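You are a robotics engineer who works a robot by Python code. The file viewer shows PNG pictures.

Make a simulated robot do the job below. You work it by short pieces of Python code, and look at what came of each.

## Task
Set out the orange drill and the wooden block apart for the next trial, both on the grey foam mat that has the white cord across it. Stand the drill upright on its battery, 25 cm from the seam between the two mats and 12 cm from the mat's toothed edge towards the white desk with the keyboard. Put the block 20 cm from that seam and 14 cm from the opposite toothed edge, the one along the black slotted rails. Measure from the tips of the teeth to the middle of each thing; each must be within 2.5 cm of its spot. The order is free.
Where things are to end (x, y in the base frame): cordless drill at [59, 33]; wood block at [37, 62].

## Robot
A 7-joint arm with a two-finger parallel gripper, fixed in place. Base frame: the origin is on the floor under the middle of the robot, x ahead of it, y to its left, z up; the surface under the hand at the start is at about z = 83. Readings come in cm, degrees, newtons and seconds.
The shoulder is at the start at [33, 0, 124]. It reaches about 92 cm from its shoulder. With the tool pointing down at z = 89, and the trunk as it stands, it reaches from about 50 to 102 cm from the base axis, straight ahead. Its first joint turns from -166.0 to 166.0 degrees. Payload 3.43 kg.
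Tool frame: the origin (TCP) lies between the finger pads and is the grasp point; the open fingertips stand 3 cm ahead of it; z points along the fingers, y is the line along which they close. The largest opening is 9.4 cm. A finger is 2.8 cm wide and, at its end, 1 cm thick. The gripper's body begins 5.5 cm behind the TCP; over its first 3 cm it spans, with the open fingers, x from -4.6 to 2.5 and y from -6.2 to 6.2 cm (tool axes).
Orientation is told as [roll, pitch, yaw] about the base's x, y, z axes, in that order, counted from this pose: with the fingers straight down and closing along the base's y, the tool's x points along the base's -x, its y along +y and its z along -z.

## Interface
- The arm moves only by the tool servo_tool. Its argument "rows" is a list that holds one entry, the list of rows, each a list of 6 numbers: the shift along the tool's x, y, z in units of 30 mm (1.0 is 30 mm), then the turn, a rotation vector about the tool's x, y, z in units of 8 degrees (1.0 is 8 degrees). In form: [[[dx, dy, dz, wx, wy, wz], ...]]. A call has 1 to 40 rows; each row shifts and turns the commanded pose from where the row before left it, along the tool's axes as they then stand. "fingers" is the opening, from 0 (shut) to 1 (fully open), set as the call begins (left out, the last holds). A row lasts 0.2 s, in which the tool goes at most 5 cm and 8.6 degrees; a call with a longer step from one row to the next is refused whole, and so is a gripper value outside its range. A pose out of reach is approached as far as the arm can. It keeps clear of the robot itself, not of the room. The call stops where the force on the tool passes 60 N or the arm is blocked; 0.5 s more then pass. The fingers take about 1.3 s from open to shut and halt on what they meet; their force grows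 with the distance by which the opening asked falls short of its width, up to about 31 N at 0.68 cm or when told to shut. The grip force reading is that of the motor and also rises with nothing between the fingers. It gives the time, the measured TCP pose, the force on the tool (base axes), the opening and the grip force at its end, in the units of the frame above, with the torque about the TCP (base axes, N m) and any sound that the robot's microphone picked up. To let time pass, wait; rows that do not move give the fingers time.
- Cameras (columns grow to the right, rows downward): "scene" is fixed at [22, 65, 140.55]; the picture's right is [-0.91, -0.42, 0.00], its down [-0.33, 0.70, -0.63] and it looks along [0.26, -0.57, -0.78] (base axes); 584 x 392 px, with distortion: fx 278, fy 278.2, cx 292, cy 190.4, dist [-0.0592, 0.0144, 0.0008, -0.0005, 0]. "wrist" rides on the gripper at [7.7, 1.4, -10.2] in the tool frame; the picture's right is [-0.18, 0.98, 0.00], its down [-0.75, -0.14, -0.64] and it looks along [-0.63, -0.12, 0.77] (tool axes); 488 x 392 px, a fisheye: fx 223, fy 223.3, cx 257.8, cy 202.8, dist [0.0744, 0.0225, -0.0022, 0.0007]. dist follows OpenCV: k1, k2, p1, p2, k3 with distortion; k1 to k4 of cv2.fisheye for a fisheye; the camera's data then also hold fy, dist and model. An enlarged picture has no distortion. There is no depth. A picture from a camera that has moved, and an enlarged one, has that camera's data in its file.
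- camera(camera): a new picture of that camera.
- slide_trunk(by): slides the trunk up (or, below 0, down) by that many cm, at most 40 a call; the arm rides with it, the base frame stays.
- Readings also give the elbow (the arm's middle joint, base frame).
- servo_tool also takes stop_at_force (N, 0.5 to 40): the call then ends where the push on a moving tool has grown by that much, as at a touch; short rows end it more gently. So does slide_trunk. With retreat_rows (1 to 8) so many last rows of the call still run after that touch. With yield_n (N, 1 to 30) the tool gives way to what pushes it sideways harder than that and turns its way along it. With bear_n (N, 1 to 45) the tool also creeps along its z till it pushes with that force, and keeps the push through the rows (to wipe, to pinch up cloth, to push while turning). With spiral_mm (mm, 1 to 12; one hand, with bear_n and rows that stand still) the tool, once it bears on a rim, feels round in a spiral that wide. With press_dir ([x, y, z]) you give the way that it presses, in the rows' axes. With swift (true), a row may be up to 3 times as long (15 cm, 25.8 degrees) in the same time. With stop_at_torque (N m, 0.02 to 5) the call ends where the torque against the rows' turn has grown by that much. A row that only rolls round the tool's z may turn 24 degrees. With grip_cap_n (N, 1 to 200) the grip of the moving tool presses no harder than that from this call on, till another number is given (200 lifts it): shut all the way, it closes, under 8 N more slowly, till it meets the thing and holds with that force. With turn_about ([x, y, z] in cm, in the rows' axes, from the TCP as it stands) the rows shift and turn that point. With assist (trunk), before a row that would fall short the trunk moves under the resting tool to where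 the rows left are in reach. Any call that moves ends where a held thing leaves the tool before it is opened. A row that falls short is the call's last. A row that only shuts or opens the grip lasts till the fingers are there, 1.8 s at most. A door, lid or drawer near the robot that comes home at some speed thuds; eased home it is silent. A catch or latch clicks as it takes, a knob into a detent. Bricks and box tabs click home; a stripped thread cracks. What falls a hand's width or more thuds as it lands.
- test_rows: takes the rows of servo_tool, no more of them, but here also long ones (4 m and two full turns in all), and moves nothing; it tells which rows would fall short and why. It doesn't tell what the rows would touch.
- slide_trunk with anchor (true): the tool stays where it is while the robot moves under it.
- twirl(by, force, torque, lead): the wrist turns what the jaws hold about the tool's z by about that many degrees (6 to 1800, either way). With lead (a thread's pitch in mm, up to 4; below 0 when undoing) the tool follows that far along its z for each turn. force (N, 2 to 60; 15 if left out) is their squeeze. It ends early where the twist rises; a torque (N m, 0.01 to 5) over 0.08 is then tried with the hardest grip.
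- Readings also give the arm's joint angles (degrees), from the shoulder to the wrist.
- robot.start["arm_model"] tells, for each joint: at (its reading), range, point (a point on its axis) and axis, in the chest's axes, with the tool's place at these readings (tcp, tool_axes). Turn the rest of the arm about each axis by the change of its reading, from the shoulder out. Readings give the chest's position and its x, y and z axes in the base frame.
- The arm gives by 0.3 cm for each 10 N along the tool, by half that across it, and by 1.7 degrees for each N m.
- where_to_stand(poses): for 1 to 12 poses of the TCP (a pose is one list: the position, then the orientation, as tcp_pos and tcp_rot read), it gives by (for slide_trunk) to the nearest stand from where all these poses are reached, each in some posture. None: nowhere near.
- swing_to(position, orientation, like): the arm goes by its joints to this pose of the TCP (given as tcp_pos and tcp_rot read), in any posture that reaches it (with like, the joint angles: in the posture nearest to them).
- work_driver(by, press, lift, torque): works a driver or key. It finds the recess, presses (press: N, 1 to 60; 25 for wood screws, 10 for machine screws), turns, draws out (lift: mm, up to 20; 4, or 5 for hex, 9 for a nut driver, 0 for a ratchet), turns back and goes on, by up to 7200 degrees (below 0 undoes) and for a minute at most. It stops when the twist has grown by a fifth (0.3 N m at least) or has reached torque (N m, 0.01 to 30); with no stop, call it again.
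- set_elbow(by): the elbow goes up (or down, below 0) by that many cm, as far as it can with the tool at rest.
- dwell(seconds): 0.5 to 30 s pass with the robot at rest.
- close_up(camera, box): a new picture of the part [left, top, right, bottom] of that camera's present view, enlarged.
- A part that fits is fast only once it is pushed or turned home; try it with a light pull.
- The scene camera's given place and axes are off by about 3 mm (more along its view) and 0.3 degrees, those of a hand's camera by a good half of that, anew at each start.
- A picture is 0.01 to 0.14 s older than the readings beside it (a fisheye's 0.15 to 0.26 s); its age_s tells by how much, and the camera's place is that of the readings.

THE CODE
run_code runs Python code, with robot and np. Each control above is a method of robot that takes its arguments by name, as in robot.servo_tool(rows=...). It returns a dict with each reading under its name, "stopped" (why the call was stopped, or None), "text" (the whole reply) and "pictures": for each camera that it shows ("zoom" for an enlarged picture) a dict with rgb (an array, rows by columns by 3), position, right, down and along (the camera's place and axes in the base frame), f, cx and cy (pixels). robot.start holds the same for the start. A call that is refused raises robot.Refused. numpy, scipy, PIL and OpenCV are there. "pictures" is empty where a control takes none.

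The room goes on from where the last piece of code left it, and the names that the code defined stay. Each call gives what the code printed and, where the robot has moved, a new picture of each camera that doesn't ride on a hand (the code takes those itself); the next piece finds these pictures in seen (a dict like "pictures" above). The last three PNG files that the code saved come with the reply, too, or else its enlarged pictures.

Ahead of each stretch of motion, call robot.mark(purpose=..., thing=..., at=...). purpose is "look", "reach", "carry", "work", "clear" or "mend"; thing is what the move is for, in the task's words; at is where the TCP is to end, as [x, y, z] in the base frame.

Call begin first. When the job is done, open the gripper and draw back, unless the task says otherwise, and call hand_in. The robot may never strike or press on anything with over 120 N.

Request:
begin()

```text
The code runs in /workdir/runs/start0.
time_s: 0.0
tcp_pos: [39.4, 37.82, 117.89]
tcp_rot: [0.0, 0.0, 0.0]
wrist_force: [-0.1, 0.2, 1.1]
ft_torque: [-0.03, 0.01, 0.02]
finger_gap: 9.39
grasp_force: 0.1
joint angles: [-131.8, 87.5, 64.1, 110.1, -97.0, -115.2, 20.7]
elbow: [10.62, 30.03, 123.89]
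trunk travel left (down, up): [-43.5, 17.5]
chest position: [32.99, 0.1, 124.01]
chest axes: [[1.0, 0.0, -0.0001], [0.0, 1.0, -0.0002], [0.0001, 0.0002, 1.0]]
at 0 s; pictures: scene
```

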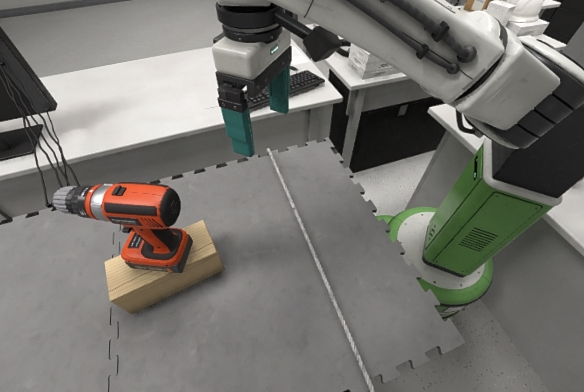

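```python
from PIL import Image
print({k:(v if k not in('pictures',) else list(v)) for k,v in robot.start.items()})
s=robot.camera(camera="scene"); w=robot.camera(camera="wrist")
S0=s['pictures']['scene']; W0=w['pictures']['wrist']
print({k:v for k,v in S0.items() if k!='rgb'})
print({k:v for k,v in W0.items() if k!='rgb'})
Image.fromarray(S0['rgb']).resize((1460,980),Image.LANCZOS).save('s0.png')
Image.fromarray(W0['rgb']).resize((1220,980),Image.LANCZOS).save('w0.png')
z=robot.close_up(camera="scene",box=[40,160,250,320])
Z0=z['pictures']['zoom']
print({k:v for k,v in Z0.items() if k!='rgb'},Z0['rgb'].shape)
Image.fromarray(Z0['rgb']).save('z0.png')
```

```text
{'stopped': None, 'text': 'time_s: 0.0\ntcp_pos: [39.4, 37.82, 117.89]\ntcp_rot: [0.0, 0.0, 0.0]\nwrist_force: [-0.1, 0.2, 1.1]\nft_torque: [-0.03, 0.01, 0.02]\nfinger_gap: 9.39\ngrasp_force: 0.1\njoint angles: [-131.8, 87.5, 64.1, 110.1, -97.0, -115.2, 20.7]\nelbow: [10.62, 30.03, 123.89]\ntrunk travel left (down, up): [-43.5, 17.5]\nchest position: [32.99, 0.1, 124.01]\nchest axes: [[1.0, 0.0, -0.0001], [0.0, 1.0, -0.0002], [0.0001, 0.0002, 1.0]]', 'time_s': 0.0, 'tcp_pos': [39.4, 37.82, 117.89], 'tcp_rot': [0.0, 0.0, 0.0], 'wrist_force': [-0.1, 0.2, 1.1], 'ft_torque': [-0.03, 0.01, 0.02], 'finger_gap': 9.39, 'grasp_force': 0.1, 'joint angles': [-131.8, 87.5, 64.1, 110.1, -97.0, -115.2, 20.7], 'elbow': [10.62, 30.03, 123.89], 'trunk travel left (down, up)': [-43.5, 17.5], 'chest position': [32.99, 0.1, 124.01], 'chest axes': [[1.0, 0.0, -0.0001], [0.0, 1.0, -0.0002], [0.0001, 0.0002, 1.0]], 'pictures': ['scene', 'wrist'], 'arm_model': {'at': [-131.84, 87.5, 64.06, 110.15, -96.96, -115.17, 20.71], 'range': [[-164.0, 164.0], [-66.0, 124.0], [-147.0, 147.0], [2.0, 147.0], [-164.0, 164.0], [-115.0, 115.0], [-172.0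, 172.0]], 'point': [[-0.01, -0.02, 10.02], [-0.01, -0.02, 0.02], [-7.42, 8.27, -0.46], [-22.27, 29.9, 0.05], [-14.85, 36.68, 4.94], [6.37, 37.8, 14.45], [6.37, 37.8, 7.45]], 'axis': [[0.0001, 0.0002, -1.0], [0.745, 0.6671, 0.0001], [-0.6665, 0.7443, -0.0435], [0.352, 0.2627, -0.8984], [0.8465, 0.3201, 0.4253], [0.3537, -0.9353, -0.0001], [0.0001, 0.0001, -1.0]], 'slides': [False, False, False, False, False, False, False], 'tcp': [6.37, 37.8, -6.05], 'tool_axes': [[-1.0, 0.0, -0.0001], [0.0, 1.0, 0.0001], [0.0001, 0.0001, -1.0]]}}
{'position': array([ 22.  ,  65.  , 140.55]), 'right': array([-0.9073, -0.4205,  0.    ]), 'down': array([-0.3265,  0.7046, -0.6301]), 'along': array([ 0.2649, -0.5717, -0.7765]), 'f': 278.0, 'cx': 292.0, 'cy': 190.4, 'fy': 278.2, 'dist': array([-0.0592,  0.0144,  0.0008, -0.0005,  0.    ]), 'model': 'radial', 'age_s': 0.101}
{'position': array([ 31.63,  39.29, 127.97]), 'right': array([ 1.864e-01,  9.825e-01, -3.000e-04]), 'down': array([ 0.7529, -0.1426,  0.6425]), 'along': array([ 0.6312, -0.12  , -0.7663]), 'f': 223.0, 'cx': 257.8, 'cy': 202.8, 'fy': 223.3, 'dist': array([ 0.0744,  0.0225, -0.0022,  0.0007]), 'model': 'fisheye', 'age_s': 0.241}
{'position': array([ 22.  ,  65.  , 140.55]), 'right': array([-0.9073, -0.4205,  0.    ]), 'down': array([-0.3265,  0.7046, -0.6301]), 'along': array([ 0.2649, -0.5717, -0.7765]), 'f': 649.5, 'cx': 649.8, 'cy': 74.4, 'age_s': 0.101} (391, 584, 3)
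at 0 s; pictures: s0.png, w0.png, z0.png
```

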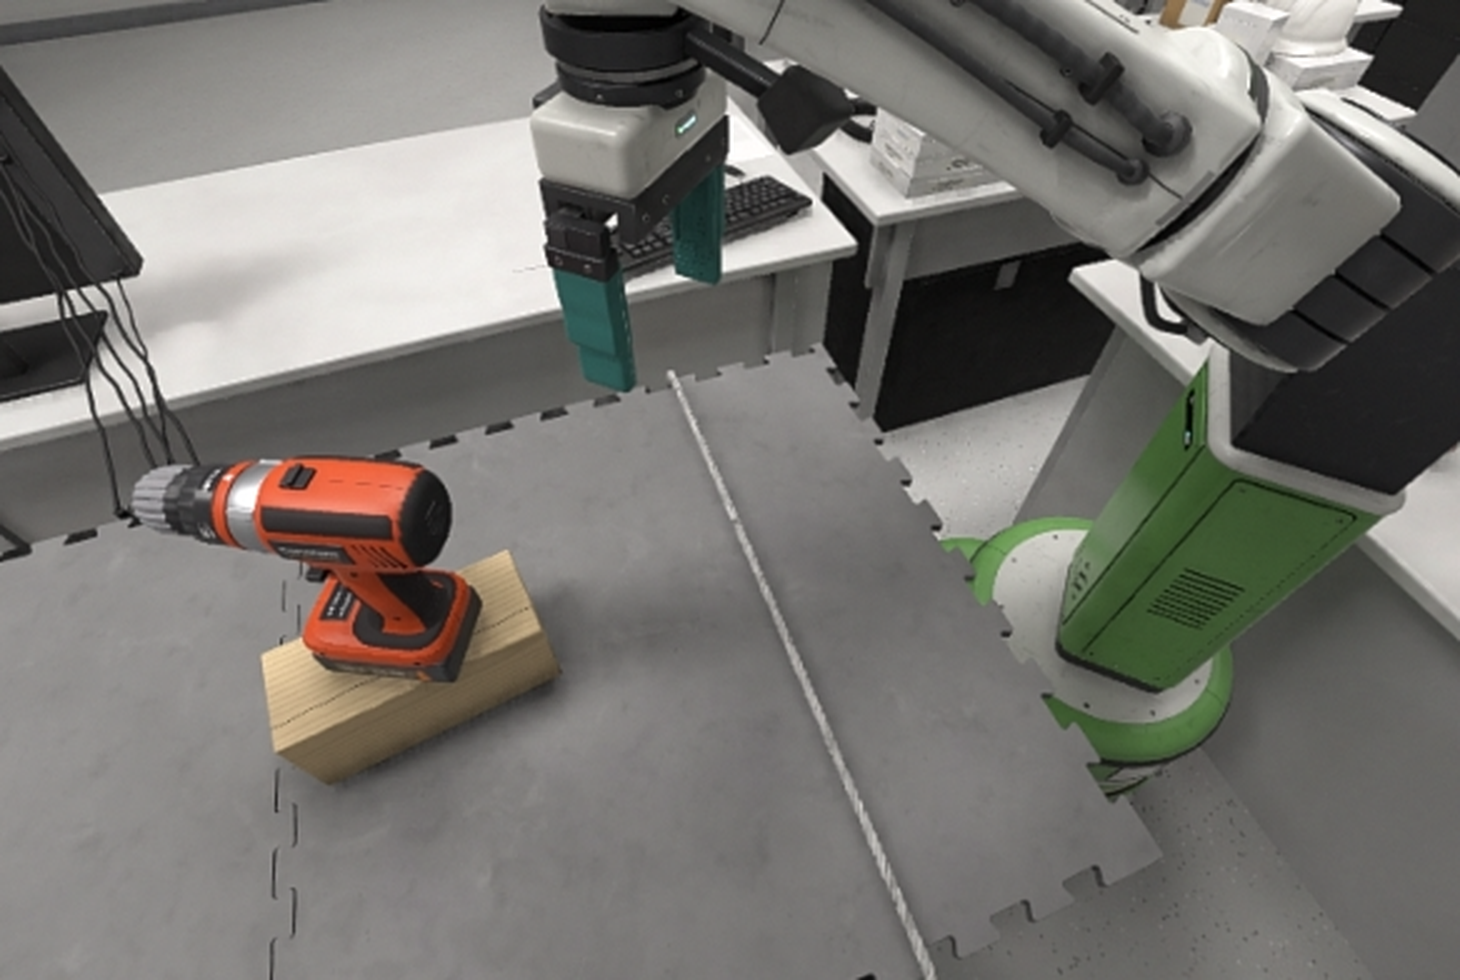

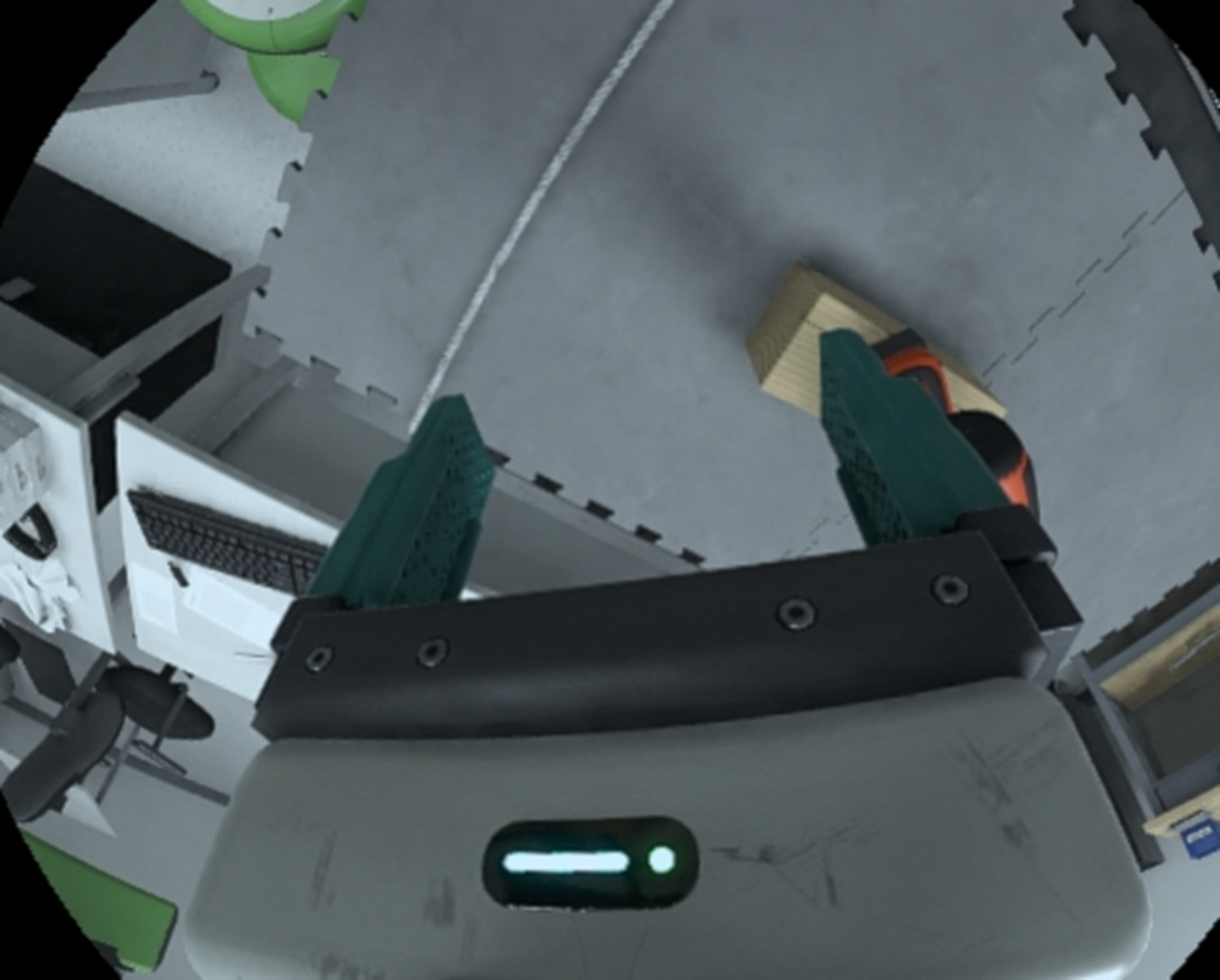

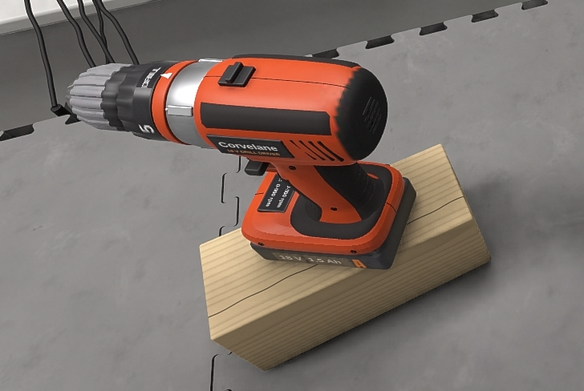

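```python
import cv2
from scipy.spatial.transform import Rotation as Rot
def ray(P,u,v):
    f=P['f']; fy=P.get('fy',f)
    K=np.array([[f,0,P['cx']],[0,fy,P['cy']],[0,0,1.]])
    pt=np.array([[[u,v]]],float)
    m=P.get('model')
    if m=='fisheye': x,y=cv2.fisheye.undistortPoints(pt,K,np.array(P['dist'],float))[0,0]
    elif m=='radial': x,y=cv2.undistortPoints(pt,K,np.array(P['dist'],float))[0,0]
    else: x,y=(u-P['cx'])/f,(v-P['cy'])/fy
    d=np.array(P['along'])+x*np.array(P['right'])+y*np.array(P['down'])
    return np.array(P['position'],float),d/np.linalg.norm(d)
def onz(P,u,v,z):
    o,d=ray(P,u,v); return o+d*(z-o[2])/d[2]
def proj(P,X):
    X=np.atleast_2d(np.array(X,float))-np.array(P['position'])
    c=np.stack([X@P['right'],X@P['down'],X@P['along']],1)
    f=P['f']; fy=P.get('fy',f)
    K=np.array([[f,0,P['cx']],[0,fy,P['cy']],[0,0,1.]])
    m=P.get('model')
    if m=='fisheye': return cv2.fisheye.projectPoints(c[:,None,:],np.zeros(3),np.zeros(3),K,np.array(P['dist'],float))[0][:,0]
    if m=='radial': return cv2.projectPoints(c,np.zeros(3),np.zeros(3),K,np.array(P['dist'],float))[0][:,0]
    return np.stack([f*c[:,0]/c[:,2]+P['cx'],fy*c[:,1]/c[:,2]+P['cy']],1)
def tri(*obs):
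    A=np.zeros((3,3));b=np.zeros(3);rs=[]
    for P,u,v in obs:
        o,d=ray(P,u,v);M=np.eye(3)-np.outer(d,d);A+=M;b+=M@o;rs.append((o,M))
    X=np.linalg.solve(A,b)
    return X,[float(np.linalg.norm(M@(X-o))) for o,M in rs]
def zoom(cam,box,name,k=2):
    Z=robot.close_up(camera=cam,box=box)['pictures']['zoom']
    im=Image.fromarray(Z['rgb']); im.resize((im.width*k,im.height*k),Image.LANCZOS).save(name)
    Z=dict(Z); Z['f']*=k; Z['cx']=(Z['cx']+.5)*k-.5; Z['cy']=(Z['cy']+.5)*k-.5
    Z['rgb']=np.array(Image.open(name))
    return Z
np.set_printoptions(precision=2,suppress=True)
Z1=zoom('scene',[90,205,240,320],'z1.png')
Z2=zoom('scene',[45,165,195,265],'z2.png')
Z3=zoom('wrist',[285,90,435,220],'z3.png')
for Z in(Z1,Z2,Z3): print({k:v for k,v in Z.items() if k!='rgb'},Z['rgb'].shape)
```

```text
{'position': array([ 22.  ,  65.  , 140.55]), 'right': array([-0.91, -0.42,  0.  ]), 'down': array([-0.33,  0.7 , -0.63]), 'along': array([ 0.26, -0.57, -0.78]), 'f': 1818.8, 'cx': 1440.3, 'cy': -95.1, 'age_s': 0.101} (782, 1168, 3)
{'position': array([ 22.  ,  65.  , 140.55]), 'right': array([-0.91, -0.42,  0.  ]), 'down': array([-0.33,  0.7 , -0.63]), 'along': array([ 0.26, -0.57, -0.78]), 'f': 2031.4, 'cx': 1882.3, 'cy': 205.5, 'age_s': 0.101} (782, 1168, 3)
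{'position': array([ 31.63,  39.29, 127.97]), 'right': array([ 0.19,  0.98, -0.  ]), 'down': array([ 0.75, -0.14,  0.64]), 'along': array([ 0.63, -0.12, -0.77]), 'f': 1087.4, 'cx': -133.3, 'cy': 790.9, 'age_s': 0.241} (976, 976, 3)
at 0 s; pictures: z1.png, z2.png, z3.png
```

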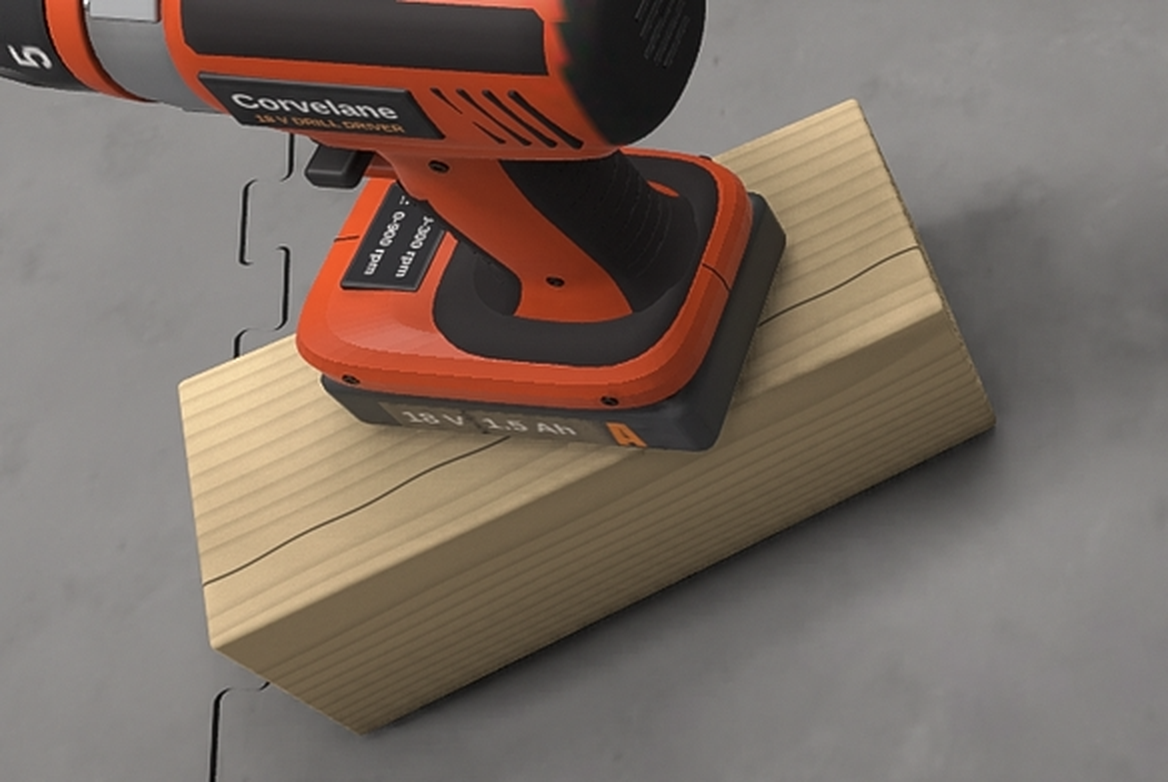

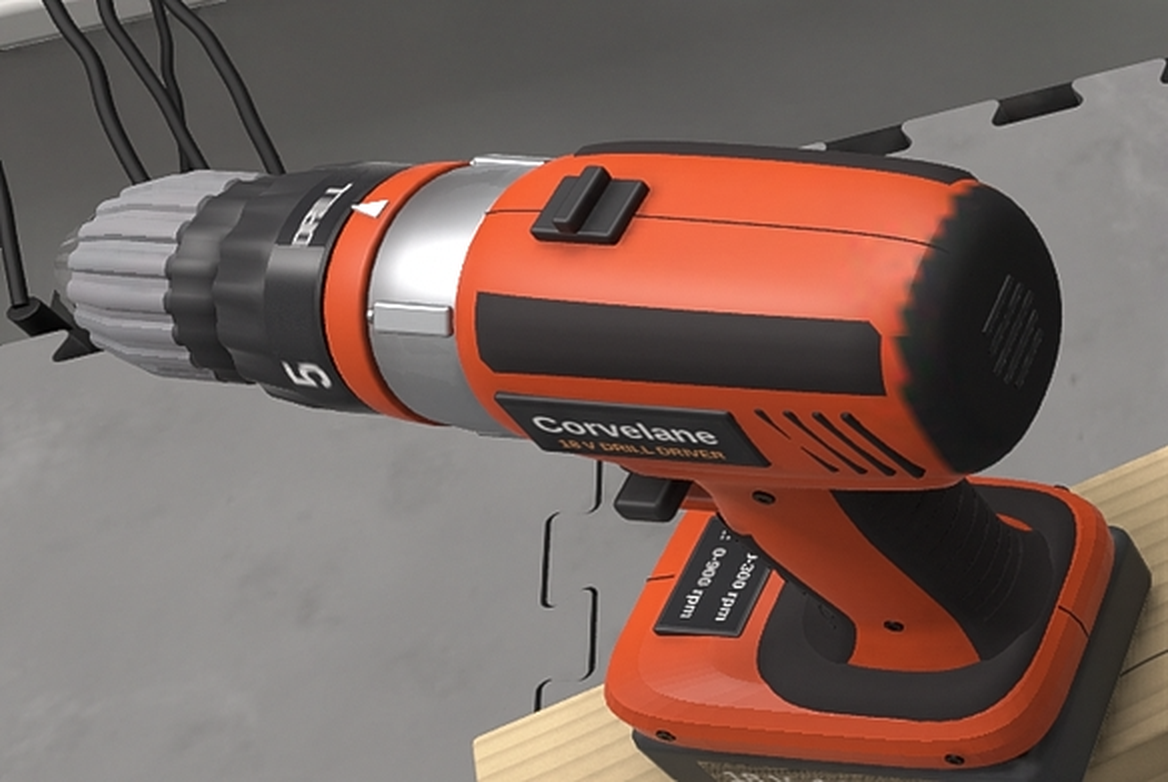

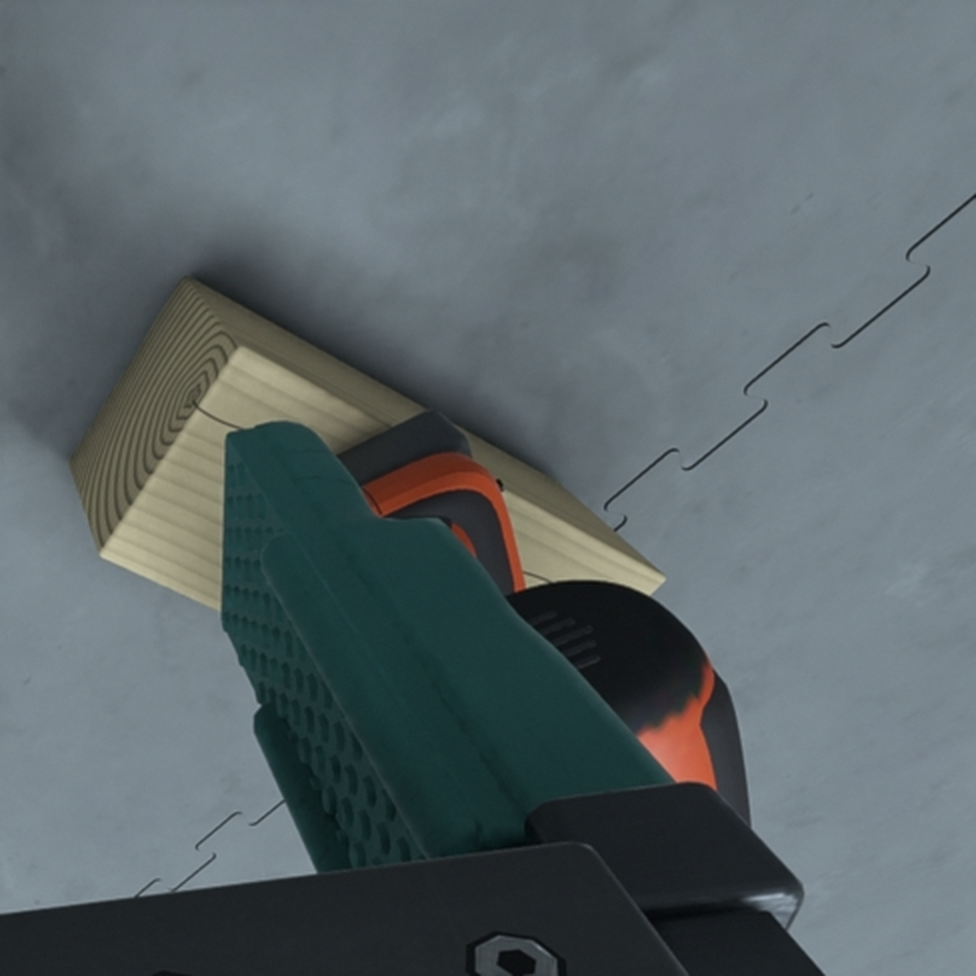

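```python
for n,a,b in [('B',(856,98),(101,556)),('C',(945,306),(240,347)),('D',(213,648),(667,579)),("C'",(997,424),(188,277)),('batt',(708,450),(432,410)),('screw',(610,400),(501,485))]:
    print(n,*tri((Z1,*a),(Z3,*b)))
print('vent',*tri((Z2,1012,333),(Z3,560,643)))
for z in (83,):
    print([onz(Z1,*p,z) for p in[(997,424),(360,735)]],[onz(Z3,*p,z) for p in[(188,277),(68,462)]])
# top view rectification
def topview(P,z,xr=(0,100),yr=(-10,100),k=9):
    xs=np.arange(xr[0],xr[1],1/k); ys=np.arange(yr[1],yr[0],-1/k)
    X,Y=np.meshgrid(xs,ys); pts=np.stack([X.ravel(),Y.ravel(),np.full(X.size,z)],1)
    uv=proj(P,pts).reshape(*X.shape,2).astype(np.float32)
    im=cv2.remap(P['rgb'],uv[...,0],uv[...,1],cv2.INTER_CUBIC)
    for x in range(int(np.ceil(xr[0]/10))*10,int(xr[1]),10):
        cv2.line(im,(int((x-xr[0])*k),0),(int((x-xr[0])*k),im.shape[0]),(0,120,255),1); cv2.putText(im,str(x),(int((x-xr[0])*k)+2,12),0,.45,(255,255,0))
    for y in range(int(np.ceil(yr[0]/10))*10,int(yr[1]),10):
        cv2.line(im,(0,int((yr[1]-y)*k)),(im.shape[1],int((yr[1]-y)*k)),(0,120,255),1); cv2.putText(im,str(y),(2,int((yr[1]-y)*k)-2),0,.45,(255,255,0))
    for p in([59,33],[37,62]): cv2.circle(im,(int((p[0]-xr[0])*k),int((yr[1]-p[1])*k)),int(2.5*k),(255,0,0),1)
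    return im
Image.fromarray(topview(S0,83)).save('t0.png')
Image.fromarray(topview(W0,83)).save('t1.png')
```

```text
B [51.95 44.17 91.98] [0.0809944953295519, 0.08099449532956672]
C [45.3  48.96 91.92] [0.07009979585741387, 0.07009979585740095]
D [57.03 64.99 91.7 ] [0.09114138584822672, 0.09114138584823626]
C' [45.28 49.1  83.84] [0.017943038347445175, 0.017943038347465693]
batt [48.67 55.36 91.91] [0.13657075855734363, 0.1365707585573648]
screw [49.75 56.12 95.74] [0.12860862539223014, 0.1286086253922294]
vent [ 46.67  51.38 108.45] [0.1860444102681707, 0.18604441026817253]
[array([45.64, 48.87, 83.  ]), array([57.41, 64.98, 83.  ])] [array([45.52, 49.28, 83.  ]), array([52.13, 44.21, 83.  ])]
at 0 s; pictures: t0.png, t1.png
```

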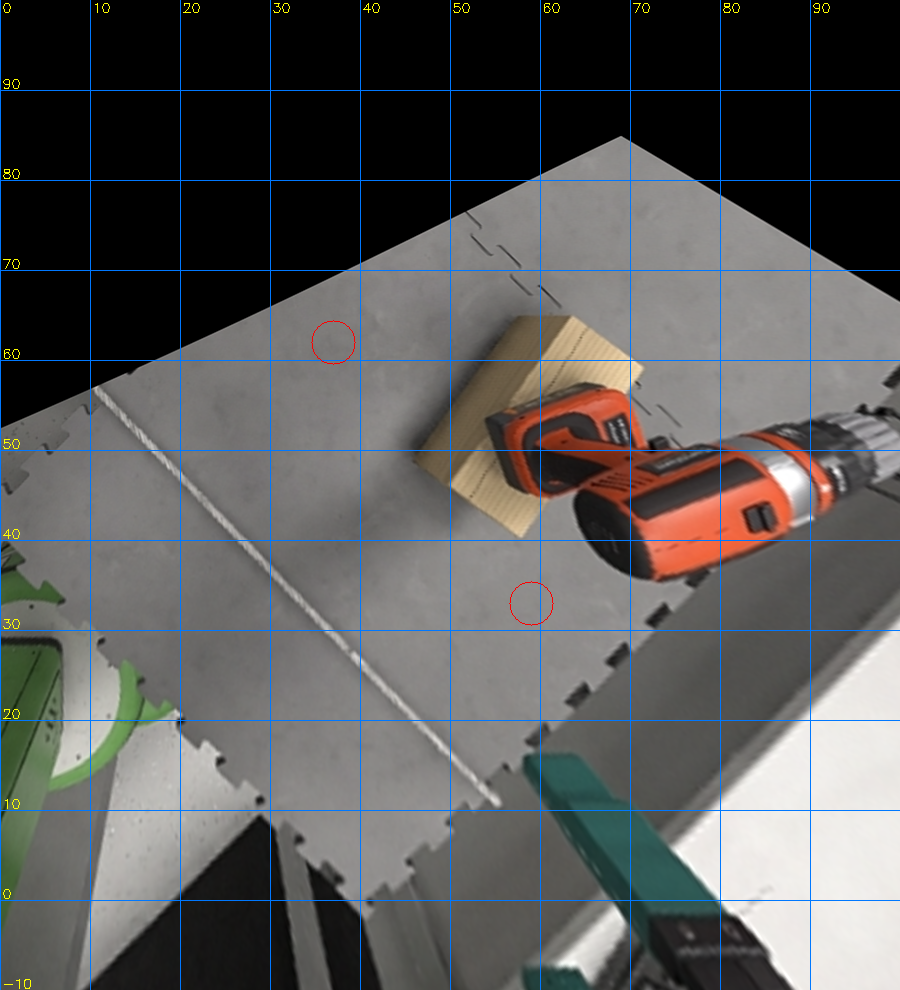

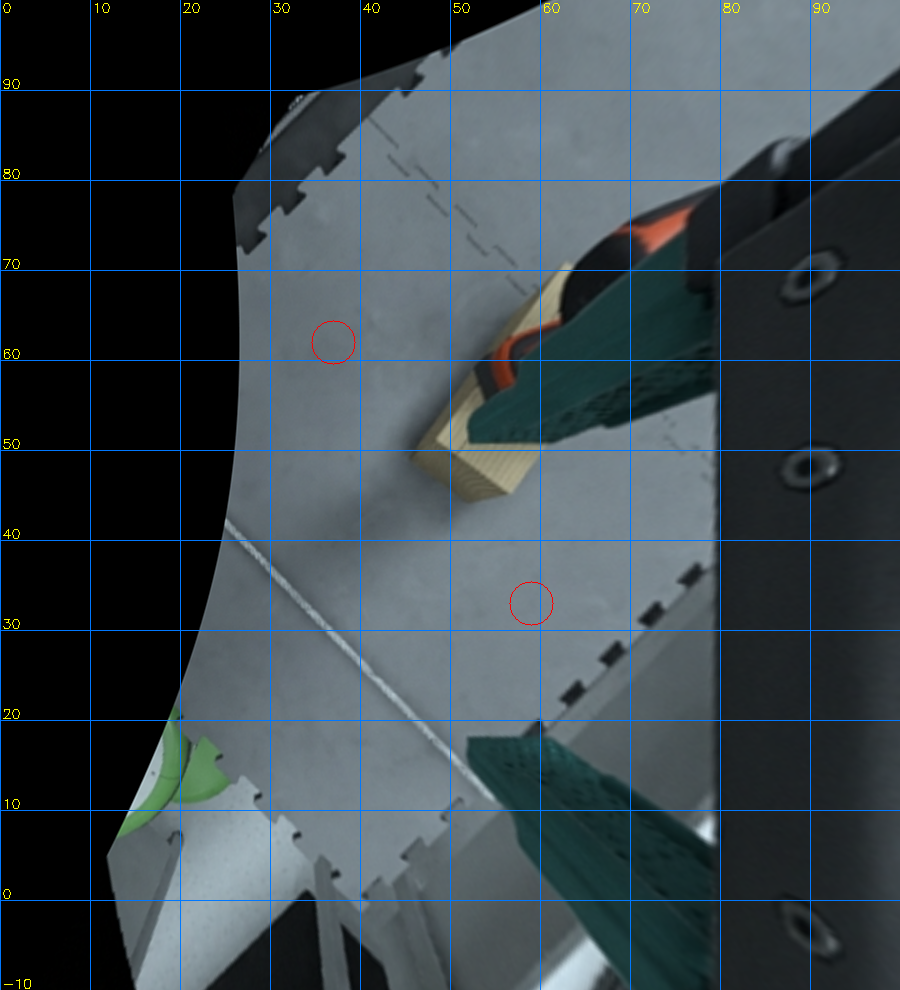

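```python
zt=91.9
for n,p in [('A',(178,386)),('B',(856,98)),('C',(945,306)),('D',(213,648))]: print(n,onz(Z1,*p,zt))
b=[onz(Z1,*p,zt) for p in[(362,422),(695,452),(717,440),(787,245)]]
print(b)
d=b[0]-b[1]; print('heading side',np.degrees(np.arctan2(d[1],d[0])))
d=b[2]-b[3]; print('heading rear',np.degrees(np.arctan2(d[1],d[0]))-90)
for p,q,Z,z in [((487,212),(800,228),Z2,111),((350,380),(610,400),Z1,95.7),((479,293),(870,321),Z2,110),((497,393),(730,412),Z2,106),((492,371),(884,396),Z2,108)]:
    d=onz(Z,*p,z)-onz(Z,*q,z); print('hd',np.degrees(np.arctan2(d[1],d[0])),onz(Z,*p,z),onz(Z,*q,z))
Z4=zoom('scene',[85,290,200,392],'z4.png')
Z5=zoom('scene',[150,125,350,200],'z5.png')
Z6=zoom('wrist',[390,0,488,150],'z6.png')
```

```text
A [63.69 60.18 91.9 ]
B [52.09 44.13 91.9 ]
C [45.38 48.96 91.9 ]
D [57.  65.  91.9]
[array([58.14, 58.79, 91.9 ]), array([49.12, 55.56, 91.9 ]), array([48.79, 55.03, 91.9 ]), array([50.82, 49.28, 91.9 ])]
heading side 19.662562947083547
heading rear 19.451398972898076
hd 21.212698909709893 [ 55.67  54.35 111.  ] [ 50.09  52.18 111.  ]
hd 20.33235810630749 [56.48 58.54 95.7 ] [49.92 56.11 95.7 ]
hd 19.96294032138875 [ 55.36  55.46 110.  ] [ 48.27  52.89 110.  ]
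hd 19.509297442741914 [ 57.33  55.9  106.  ] [ 52.68  54.25 106.  ]
hd 20.601682069870744 [ 55.79  56.09 108.  ] [ 48.5   53.35 108.  ]
at 0 s; pictures: z4.png, z5.png, z6.png
```

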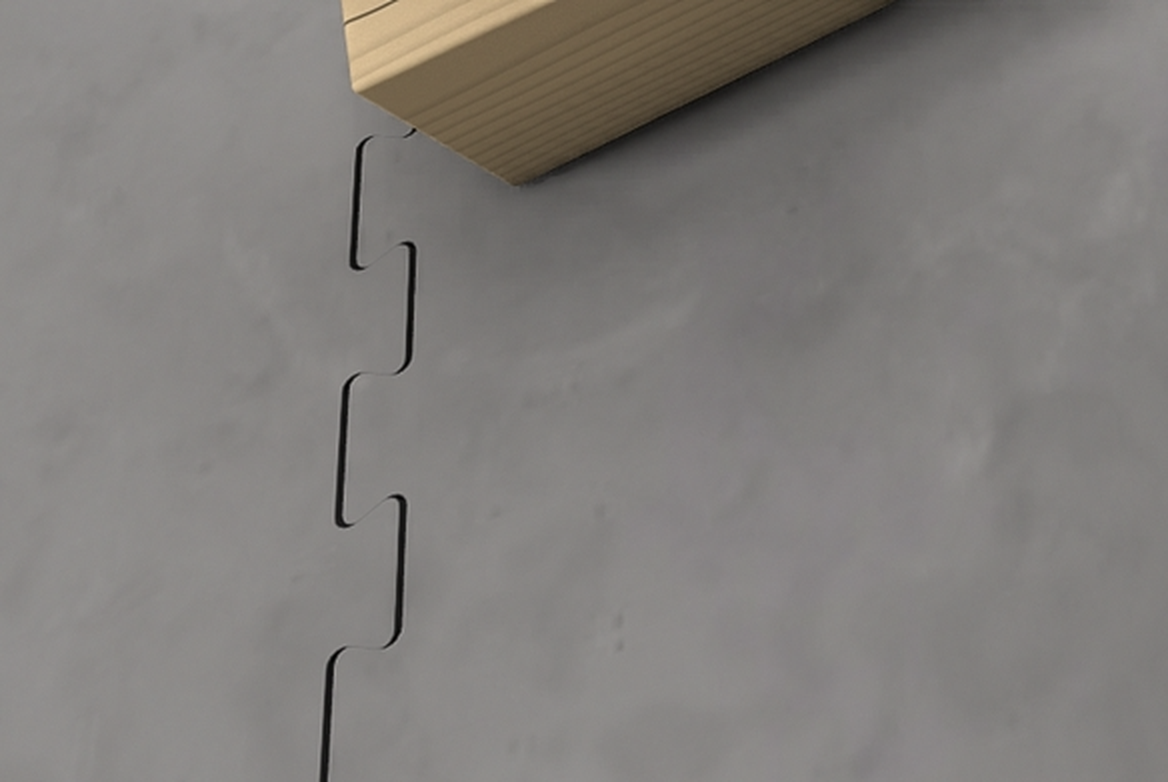

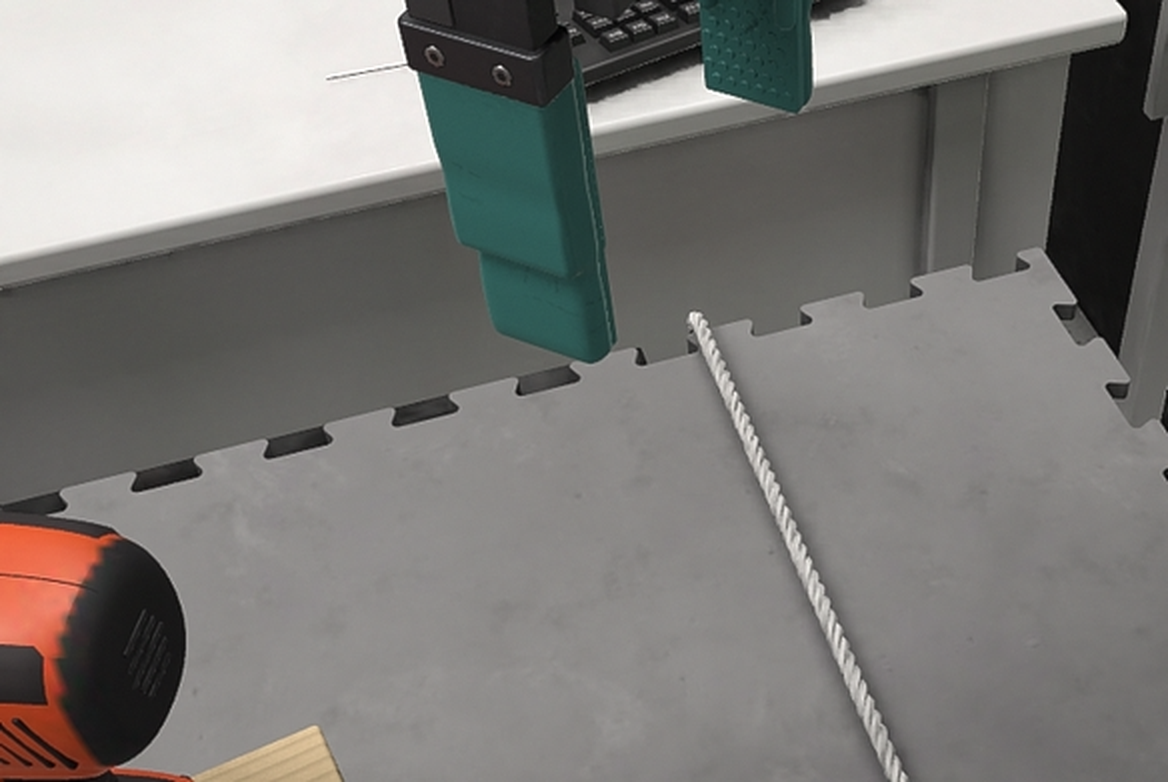

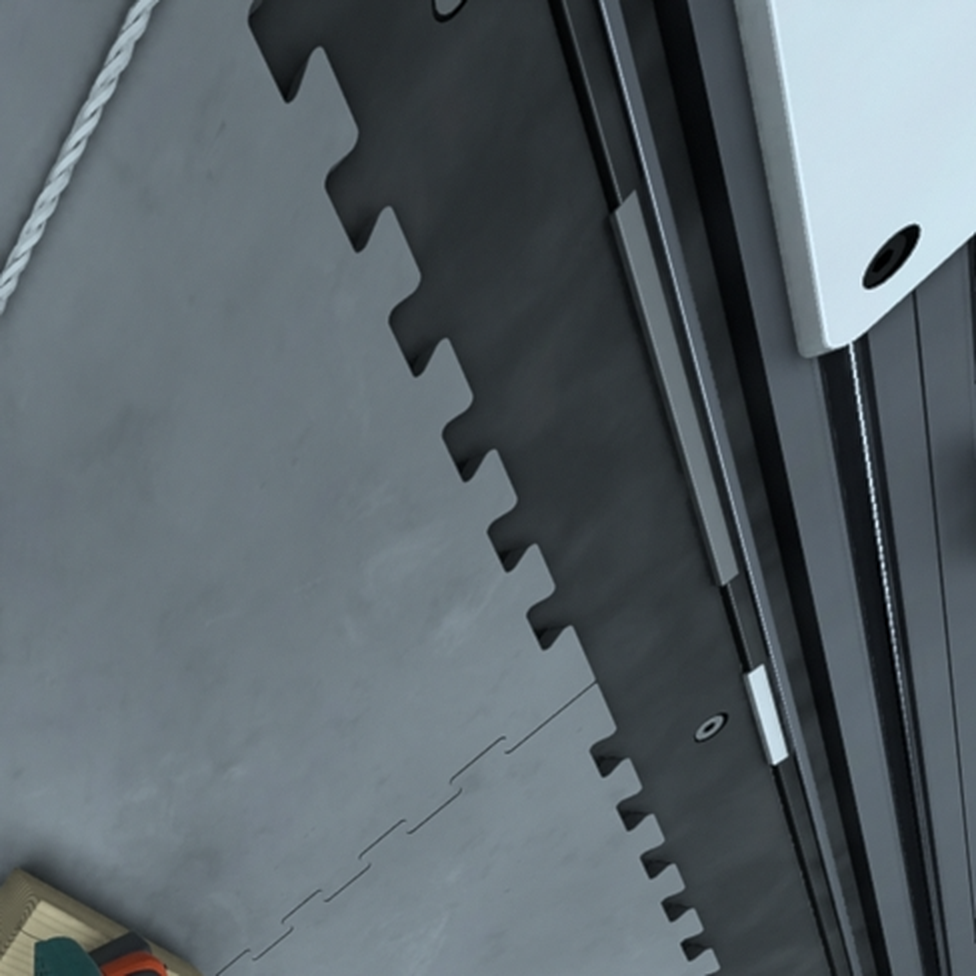

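```python
for a,b in [((412,244),(606,507)),((408,368),(676,450)),((346,379),(685,470)),((340,524),(766,403)),((403,497),(746,392)),((398,643),(826,323))]:
    print(*tri((Z4,*a),(Z3,*b)))
zm=83.6
def line(pts):
    pts=np.array(pts)[:,:2]; c=pts.mean(0); v=np.linalg.svd(pts-c)[2]; return c,v[0],v[1]
inner=line([onz(Z4,*p,zm) for p in[(413,260),(409,350),(403,510),(398,630)]]+[onz(Z1,*p,zm) for p in[(290,150),(286,290)]])
outer=line([onz(Z4,*p,zm) for p in[(359,160),(354,250),(346,400),(340,510),(330,670),(324,770)]]+[onz(Z1,*p,zm) for p in[(244,220)]])
desk=line([onz(Z5,*p,zm) for p in[(100,481),(230,450),(355,418),(480,387),(830,299),(940,272)]])
rail=line([onz(Z6,*p,zm) for p in[(341,90),(406,240),(460,370),(507,472),(547,566),(597,682),(632,775)]])
for n,L in dict(inner=inner,outer=outer,desk=desk,rail=rail).items():
    print(n,np.degrees(np.arctan2(L[1][1],L[1][0])),[round(abs((np.array(p)-L[0])@L[2]),2) for p in([59,33],[37,62])])
# drill frame
h=np.radians(19.8); ax=np.array([np.cos(h),np.sin(h),0]); ay=np.array([-np.sin(h),np.cos(h),0])
O=np.array([46.67,51.38,0])
def onplane(P,u,v,off=0):
    o,d=ray(P,u,v); t=((O-o)@ay+off)/(d@ay); X=o+t*d; return X,np.array([(X-O)@ax,X[2]])
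for n,P,p in [('top1',Z2,(487,212)),('top2',Z2,(800,228)),('top3',Z2,(930,243)),('vent',Z2,(1012,333)),('tip',Z2,(58,270)),('baseR',Z1,(728,288)),('baseF',Z1,(333,240))]: print(n,*onplane(P,*p))
for X in b if False else [onz(Z1,*p,zt) for p in[(362,422),(695,452),(717,440),(787,245)]]: print((X-O)@ax,(X-O)@ay)
k=35
us=np.arange(-3,22,1/k); zs=np.arange(116,86,-1/k); U,Zz=np.meshgrid(us,zs)
pts=O+U.reshape(-1,1)*ax+Zz.reshape(-1,1)*np.array([0,0,1])
uv=proj(Z0,pts).reshape(*U.shape,2).astype(np.float32)
im=cv2.remap(Z0['rgb'],uv[...,0],uv[...,1],cv2.INTER_CUBIC)
for u in range(-2,22,2): cv2.line(im,((u+3)*k,0),((u+3)*k,im.shape[0]),(0,150,255),1); cv2.putText(im,str(u),((u+3)*k+2,12),0,.45,(255,255,0))
for z in range(88,116,2): cv2.line(im,(0,(116-z)*k),(im.shape[1],(116-z)*k),(0,150,255),1); cv2.putText(im,str(z),(2,(116-z)*k-2),0,.45,(255,255,0))
Image.fromarray(im).save('side.png')
```

```text
[58.48 67.24 83.38] [0.04945041467785901, 0.04945041467786643]
[56.21 69.46 83.47] [0.028284993907954317, 0.028284993907939034]
[57.51 70.33 83.18] [0.132289366445749, 0.1322893664457502]
[54.97 72.69 83.32] [0.14627919680061285, 0.14627919680061888]
[54.14 71.63 83.38] [0.004398150762043565, 0.004398150762020338]
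[51.86 73.89 83.33] [0.03373590569625059, 0.0337359056962628]
inner -45.03976954284176 [np.float64(23.74), np.float64(18.82)]
outer 134.89896249844733 [np.float64(25.19), np.float64(20.3)]
desk -134.83615442710428 [np.float64(10.88), np.float64(46.93)]
rail 44.844567465687476 [np.float64(50.76), np.float64(14.69)]
top1 [ 55.27  54.48 111.35] [  9.14 111.35]
top2 [ 49.56  52.42 111.55] [  3.07 111.55]
top3 [ 47.33  51.62 111.38] [  0.7  111.38]
vent [ 46.76  51.41 108.63] [  0.1  108.63]
tip [ 65.22  58.06 108.35] [ 19.72 108.35]
baseR [49.14 52.27 95.8 ] [ 2.63 95.8 ]
baseF [59.16 55.88 96.74] [13.28 96.74]
13.3038129661679 3.0809067400742545
3.719251689534086 3.1038975500963204
3.2291714622596377 2.713653746997091
3.1921140500447582 -3.3769970406548406
at 0 s; pictures: side.png
```

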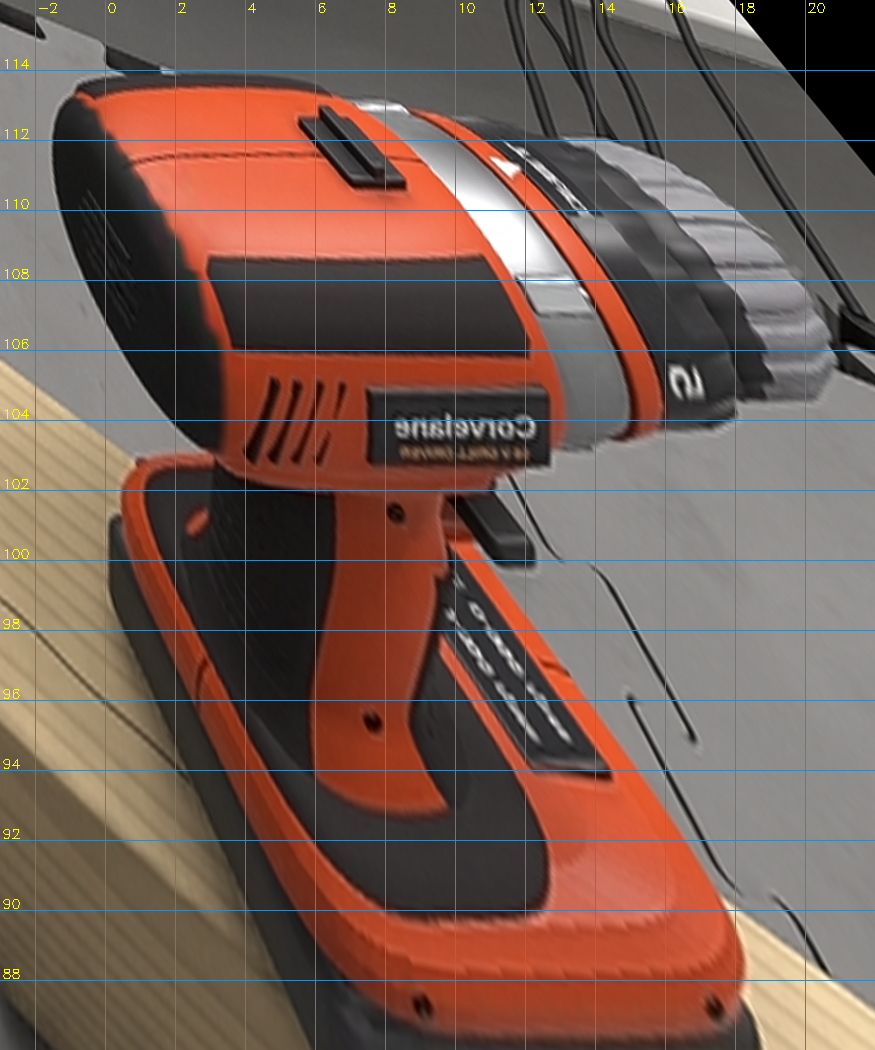

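```python
R0=np.diag([-1.,1,-1])
def Rm(rpy): return Rot.from_euler('xyz',rpy,degrees=True).as_matrix()@R0
from scipy.spatial.transform import Slerp
def rounded(pts,r):
    pts=[np.array(p,float) for p in pts]; out=[pts[0]]
    rr=r if hasattr(r,'__len__') else [r]*len(pts)
    for i in range(1,len(pts)-1):
        a,b,c=pts[i-1:i+2]; la=np.linalg.norm(b-a); lc=np.linalg.norm(c-b)
        p=b+(a-b)/la*min(rr[i-1],la*(0.9 if i==1 else .5)); q=b+(c-b)/lc*min(rr[i-1],lc*(0.9 if i==len(pts)-2 else .5))
        for t in np.linspace(0,1,20): out.append((1-t)**2*p+2*t*(1-t)*b+t*t*q)
    out.append(pts[-1]); return np.array(out)
def plan(p0,r0,wps,r1,n,r=4,rot_span=(0,1)):
    P=rounded([p0]+list(wps),r); s=np.r_[0,np.cumsum(np.linalg.norm(np.diff(P,axis=0),axis=1))]
    t=np.arange(n+1)/n; e=0.5-0.5*np.cos(np.pi*t)
    pos=np.stack([np.interp(e*s[-1],s,P[:,i]) for i in range(3)],1)
    a=np.clip((e-rot_span[0])/(rot_span[1]-rot_span[0]),0,1)
    if rot_span!=(0,1): a=a*a*(3-2*a)
    Rs=Slerp([0,1],Rot.from_matrix([Rm(r0),Rm(r1)]))(a).as_matrix()
    rows=[]
    for i in range(n):
        d=Rs[i].T@(pos[i+1]-pos[i])/3; w=Rot.from_matrix(Rs[i].T@Rs[i+1]).as_rotvec(degrees=True)/8
        rows.append([float(x) for x in np.r_[d,w]])
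    return rows
cur=robot.start
G=O+7.8*ax-0.2*ay; print(G)
rows1=plan(cur['tcp_pos'],cur['tcp_rot'],[[G[0],G[1],117]],[0,0,19.8],10)
rows2=plan([G[0],G[1],117],[0,0,19.8],[[G[0],G[1],108.3]],[0,0,19.8],3)
rows3=plan([G[0],G[1],108.3],[0,0,19.8],[[G[0],G[1],113],[57.6,32.7,113],[57.6,32.7,100]],[0,0,19.8],10)
rows4=plan([57.6,32.7,100],[0,0,19.8],[[57.6,32.7,110],[54.5,54.6,108],[54.5,54.6,89]],[0,0,54],8)
rows5=plan([54.5,54.6,89],[0,0,54],[[54.5,54.6,94],[36.6,62,94],[36.6,62,89]],[0,0,54],8)
print(robot.test_rows(rows=[rows1+rows2+rows3+rows4+rows5])['text'])
print(robot.where_to_stand(poses=[[G[0],G[1],117,0,0,19.8],[G[0],G[1],108,0,0,19.8],[57.6,32.7,113,0,0,19.8],[57.6,32.7,100,0,0,19.8],[54.5,54.6,89,0,0,54],[36.6,62,89,0,0,54]])['text'])
```

```text
[54.08 53.83  0.  ]
every row is in reach
by: 0.0
at 0 s; pictures: scene
```

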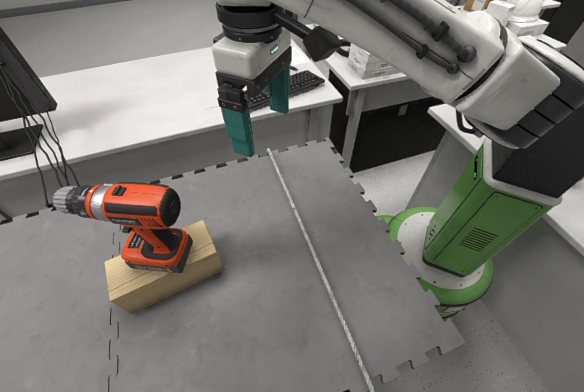

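```python
robot.mark(purpose="reach",thing="orange drill",at=[float(G[0]),float(G[1]),108.3])
rows1=plan(cur['tcp_pos'],cur['tcp_rot'],[[G[0],G[1],116.8]],[0,0,19.8],10)
cur=robot.servo_tool(rows=[rows1],fingers=1.0)
print(cur['text'])
W1=robot.camera(camera='wrist')['pictures']['wrist']
Image.fromarray(W1['rgb']).resize((976,784),Image.LANCZOS).save('w1.png')
Z7=zoom('wrist',[170,60,360,250],'z7.png')
Z8=zoom('scene',[20,100,260,300],'z8.png')
```

```text
time_s: 2.5
tcp_pos: [54.0, 53.78, 116.85]
tcp_rot: [0.0, -0.2, 19.9]
wrist_force: [-1.1, 0.1, 0.5]
ft_torque: [0.04, 0.01, -0.03]
finger_gap: 9.39
grasp_force: 0.2
joint angles: [-105.6, 101.0, 84.3, 66.4, -97.9, -99.4, 18.1]
elbow: [26.74, 36.15, 131.53]
joints allow a turn about the tool's z of: [150.0, -190.0]
trunk travel left (down, up): [-43.5, 17.5]
chest position: [33.0, 0.1, 123.99]
chest axes: [[1.0, 0.0, -0.0001], [0.0, 1.0, -0.0002], [0.0001, 0.0002, 1.0]]
at 2 s; pictures: scene, w1.png, z7.png, z8.png
```

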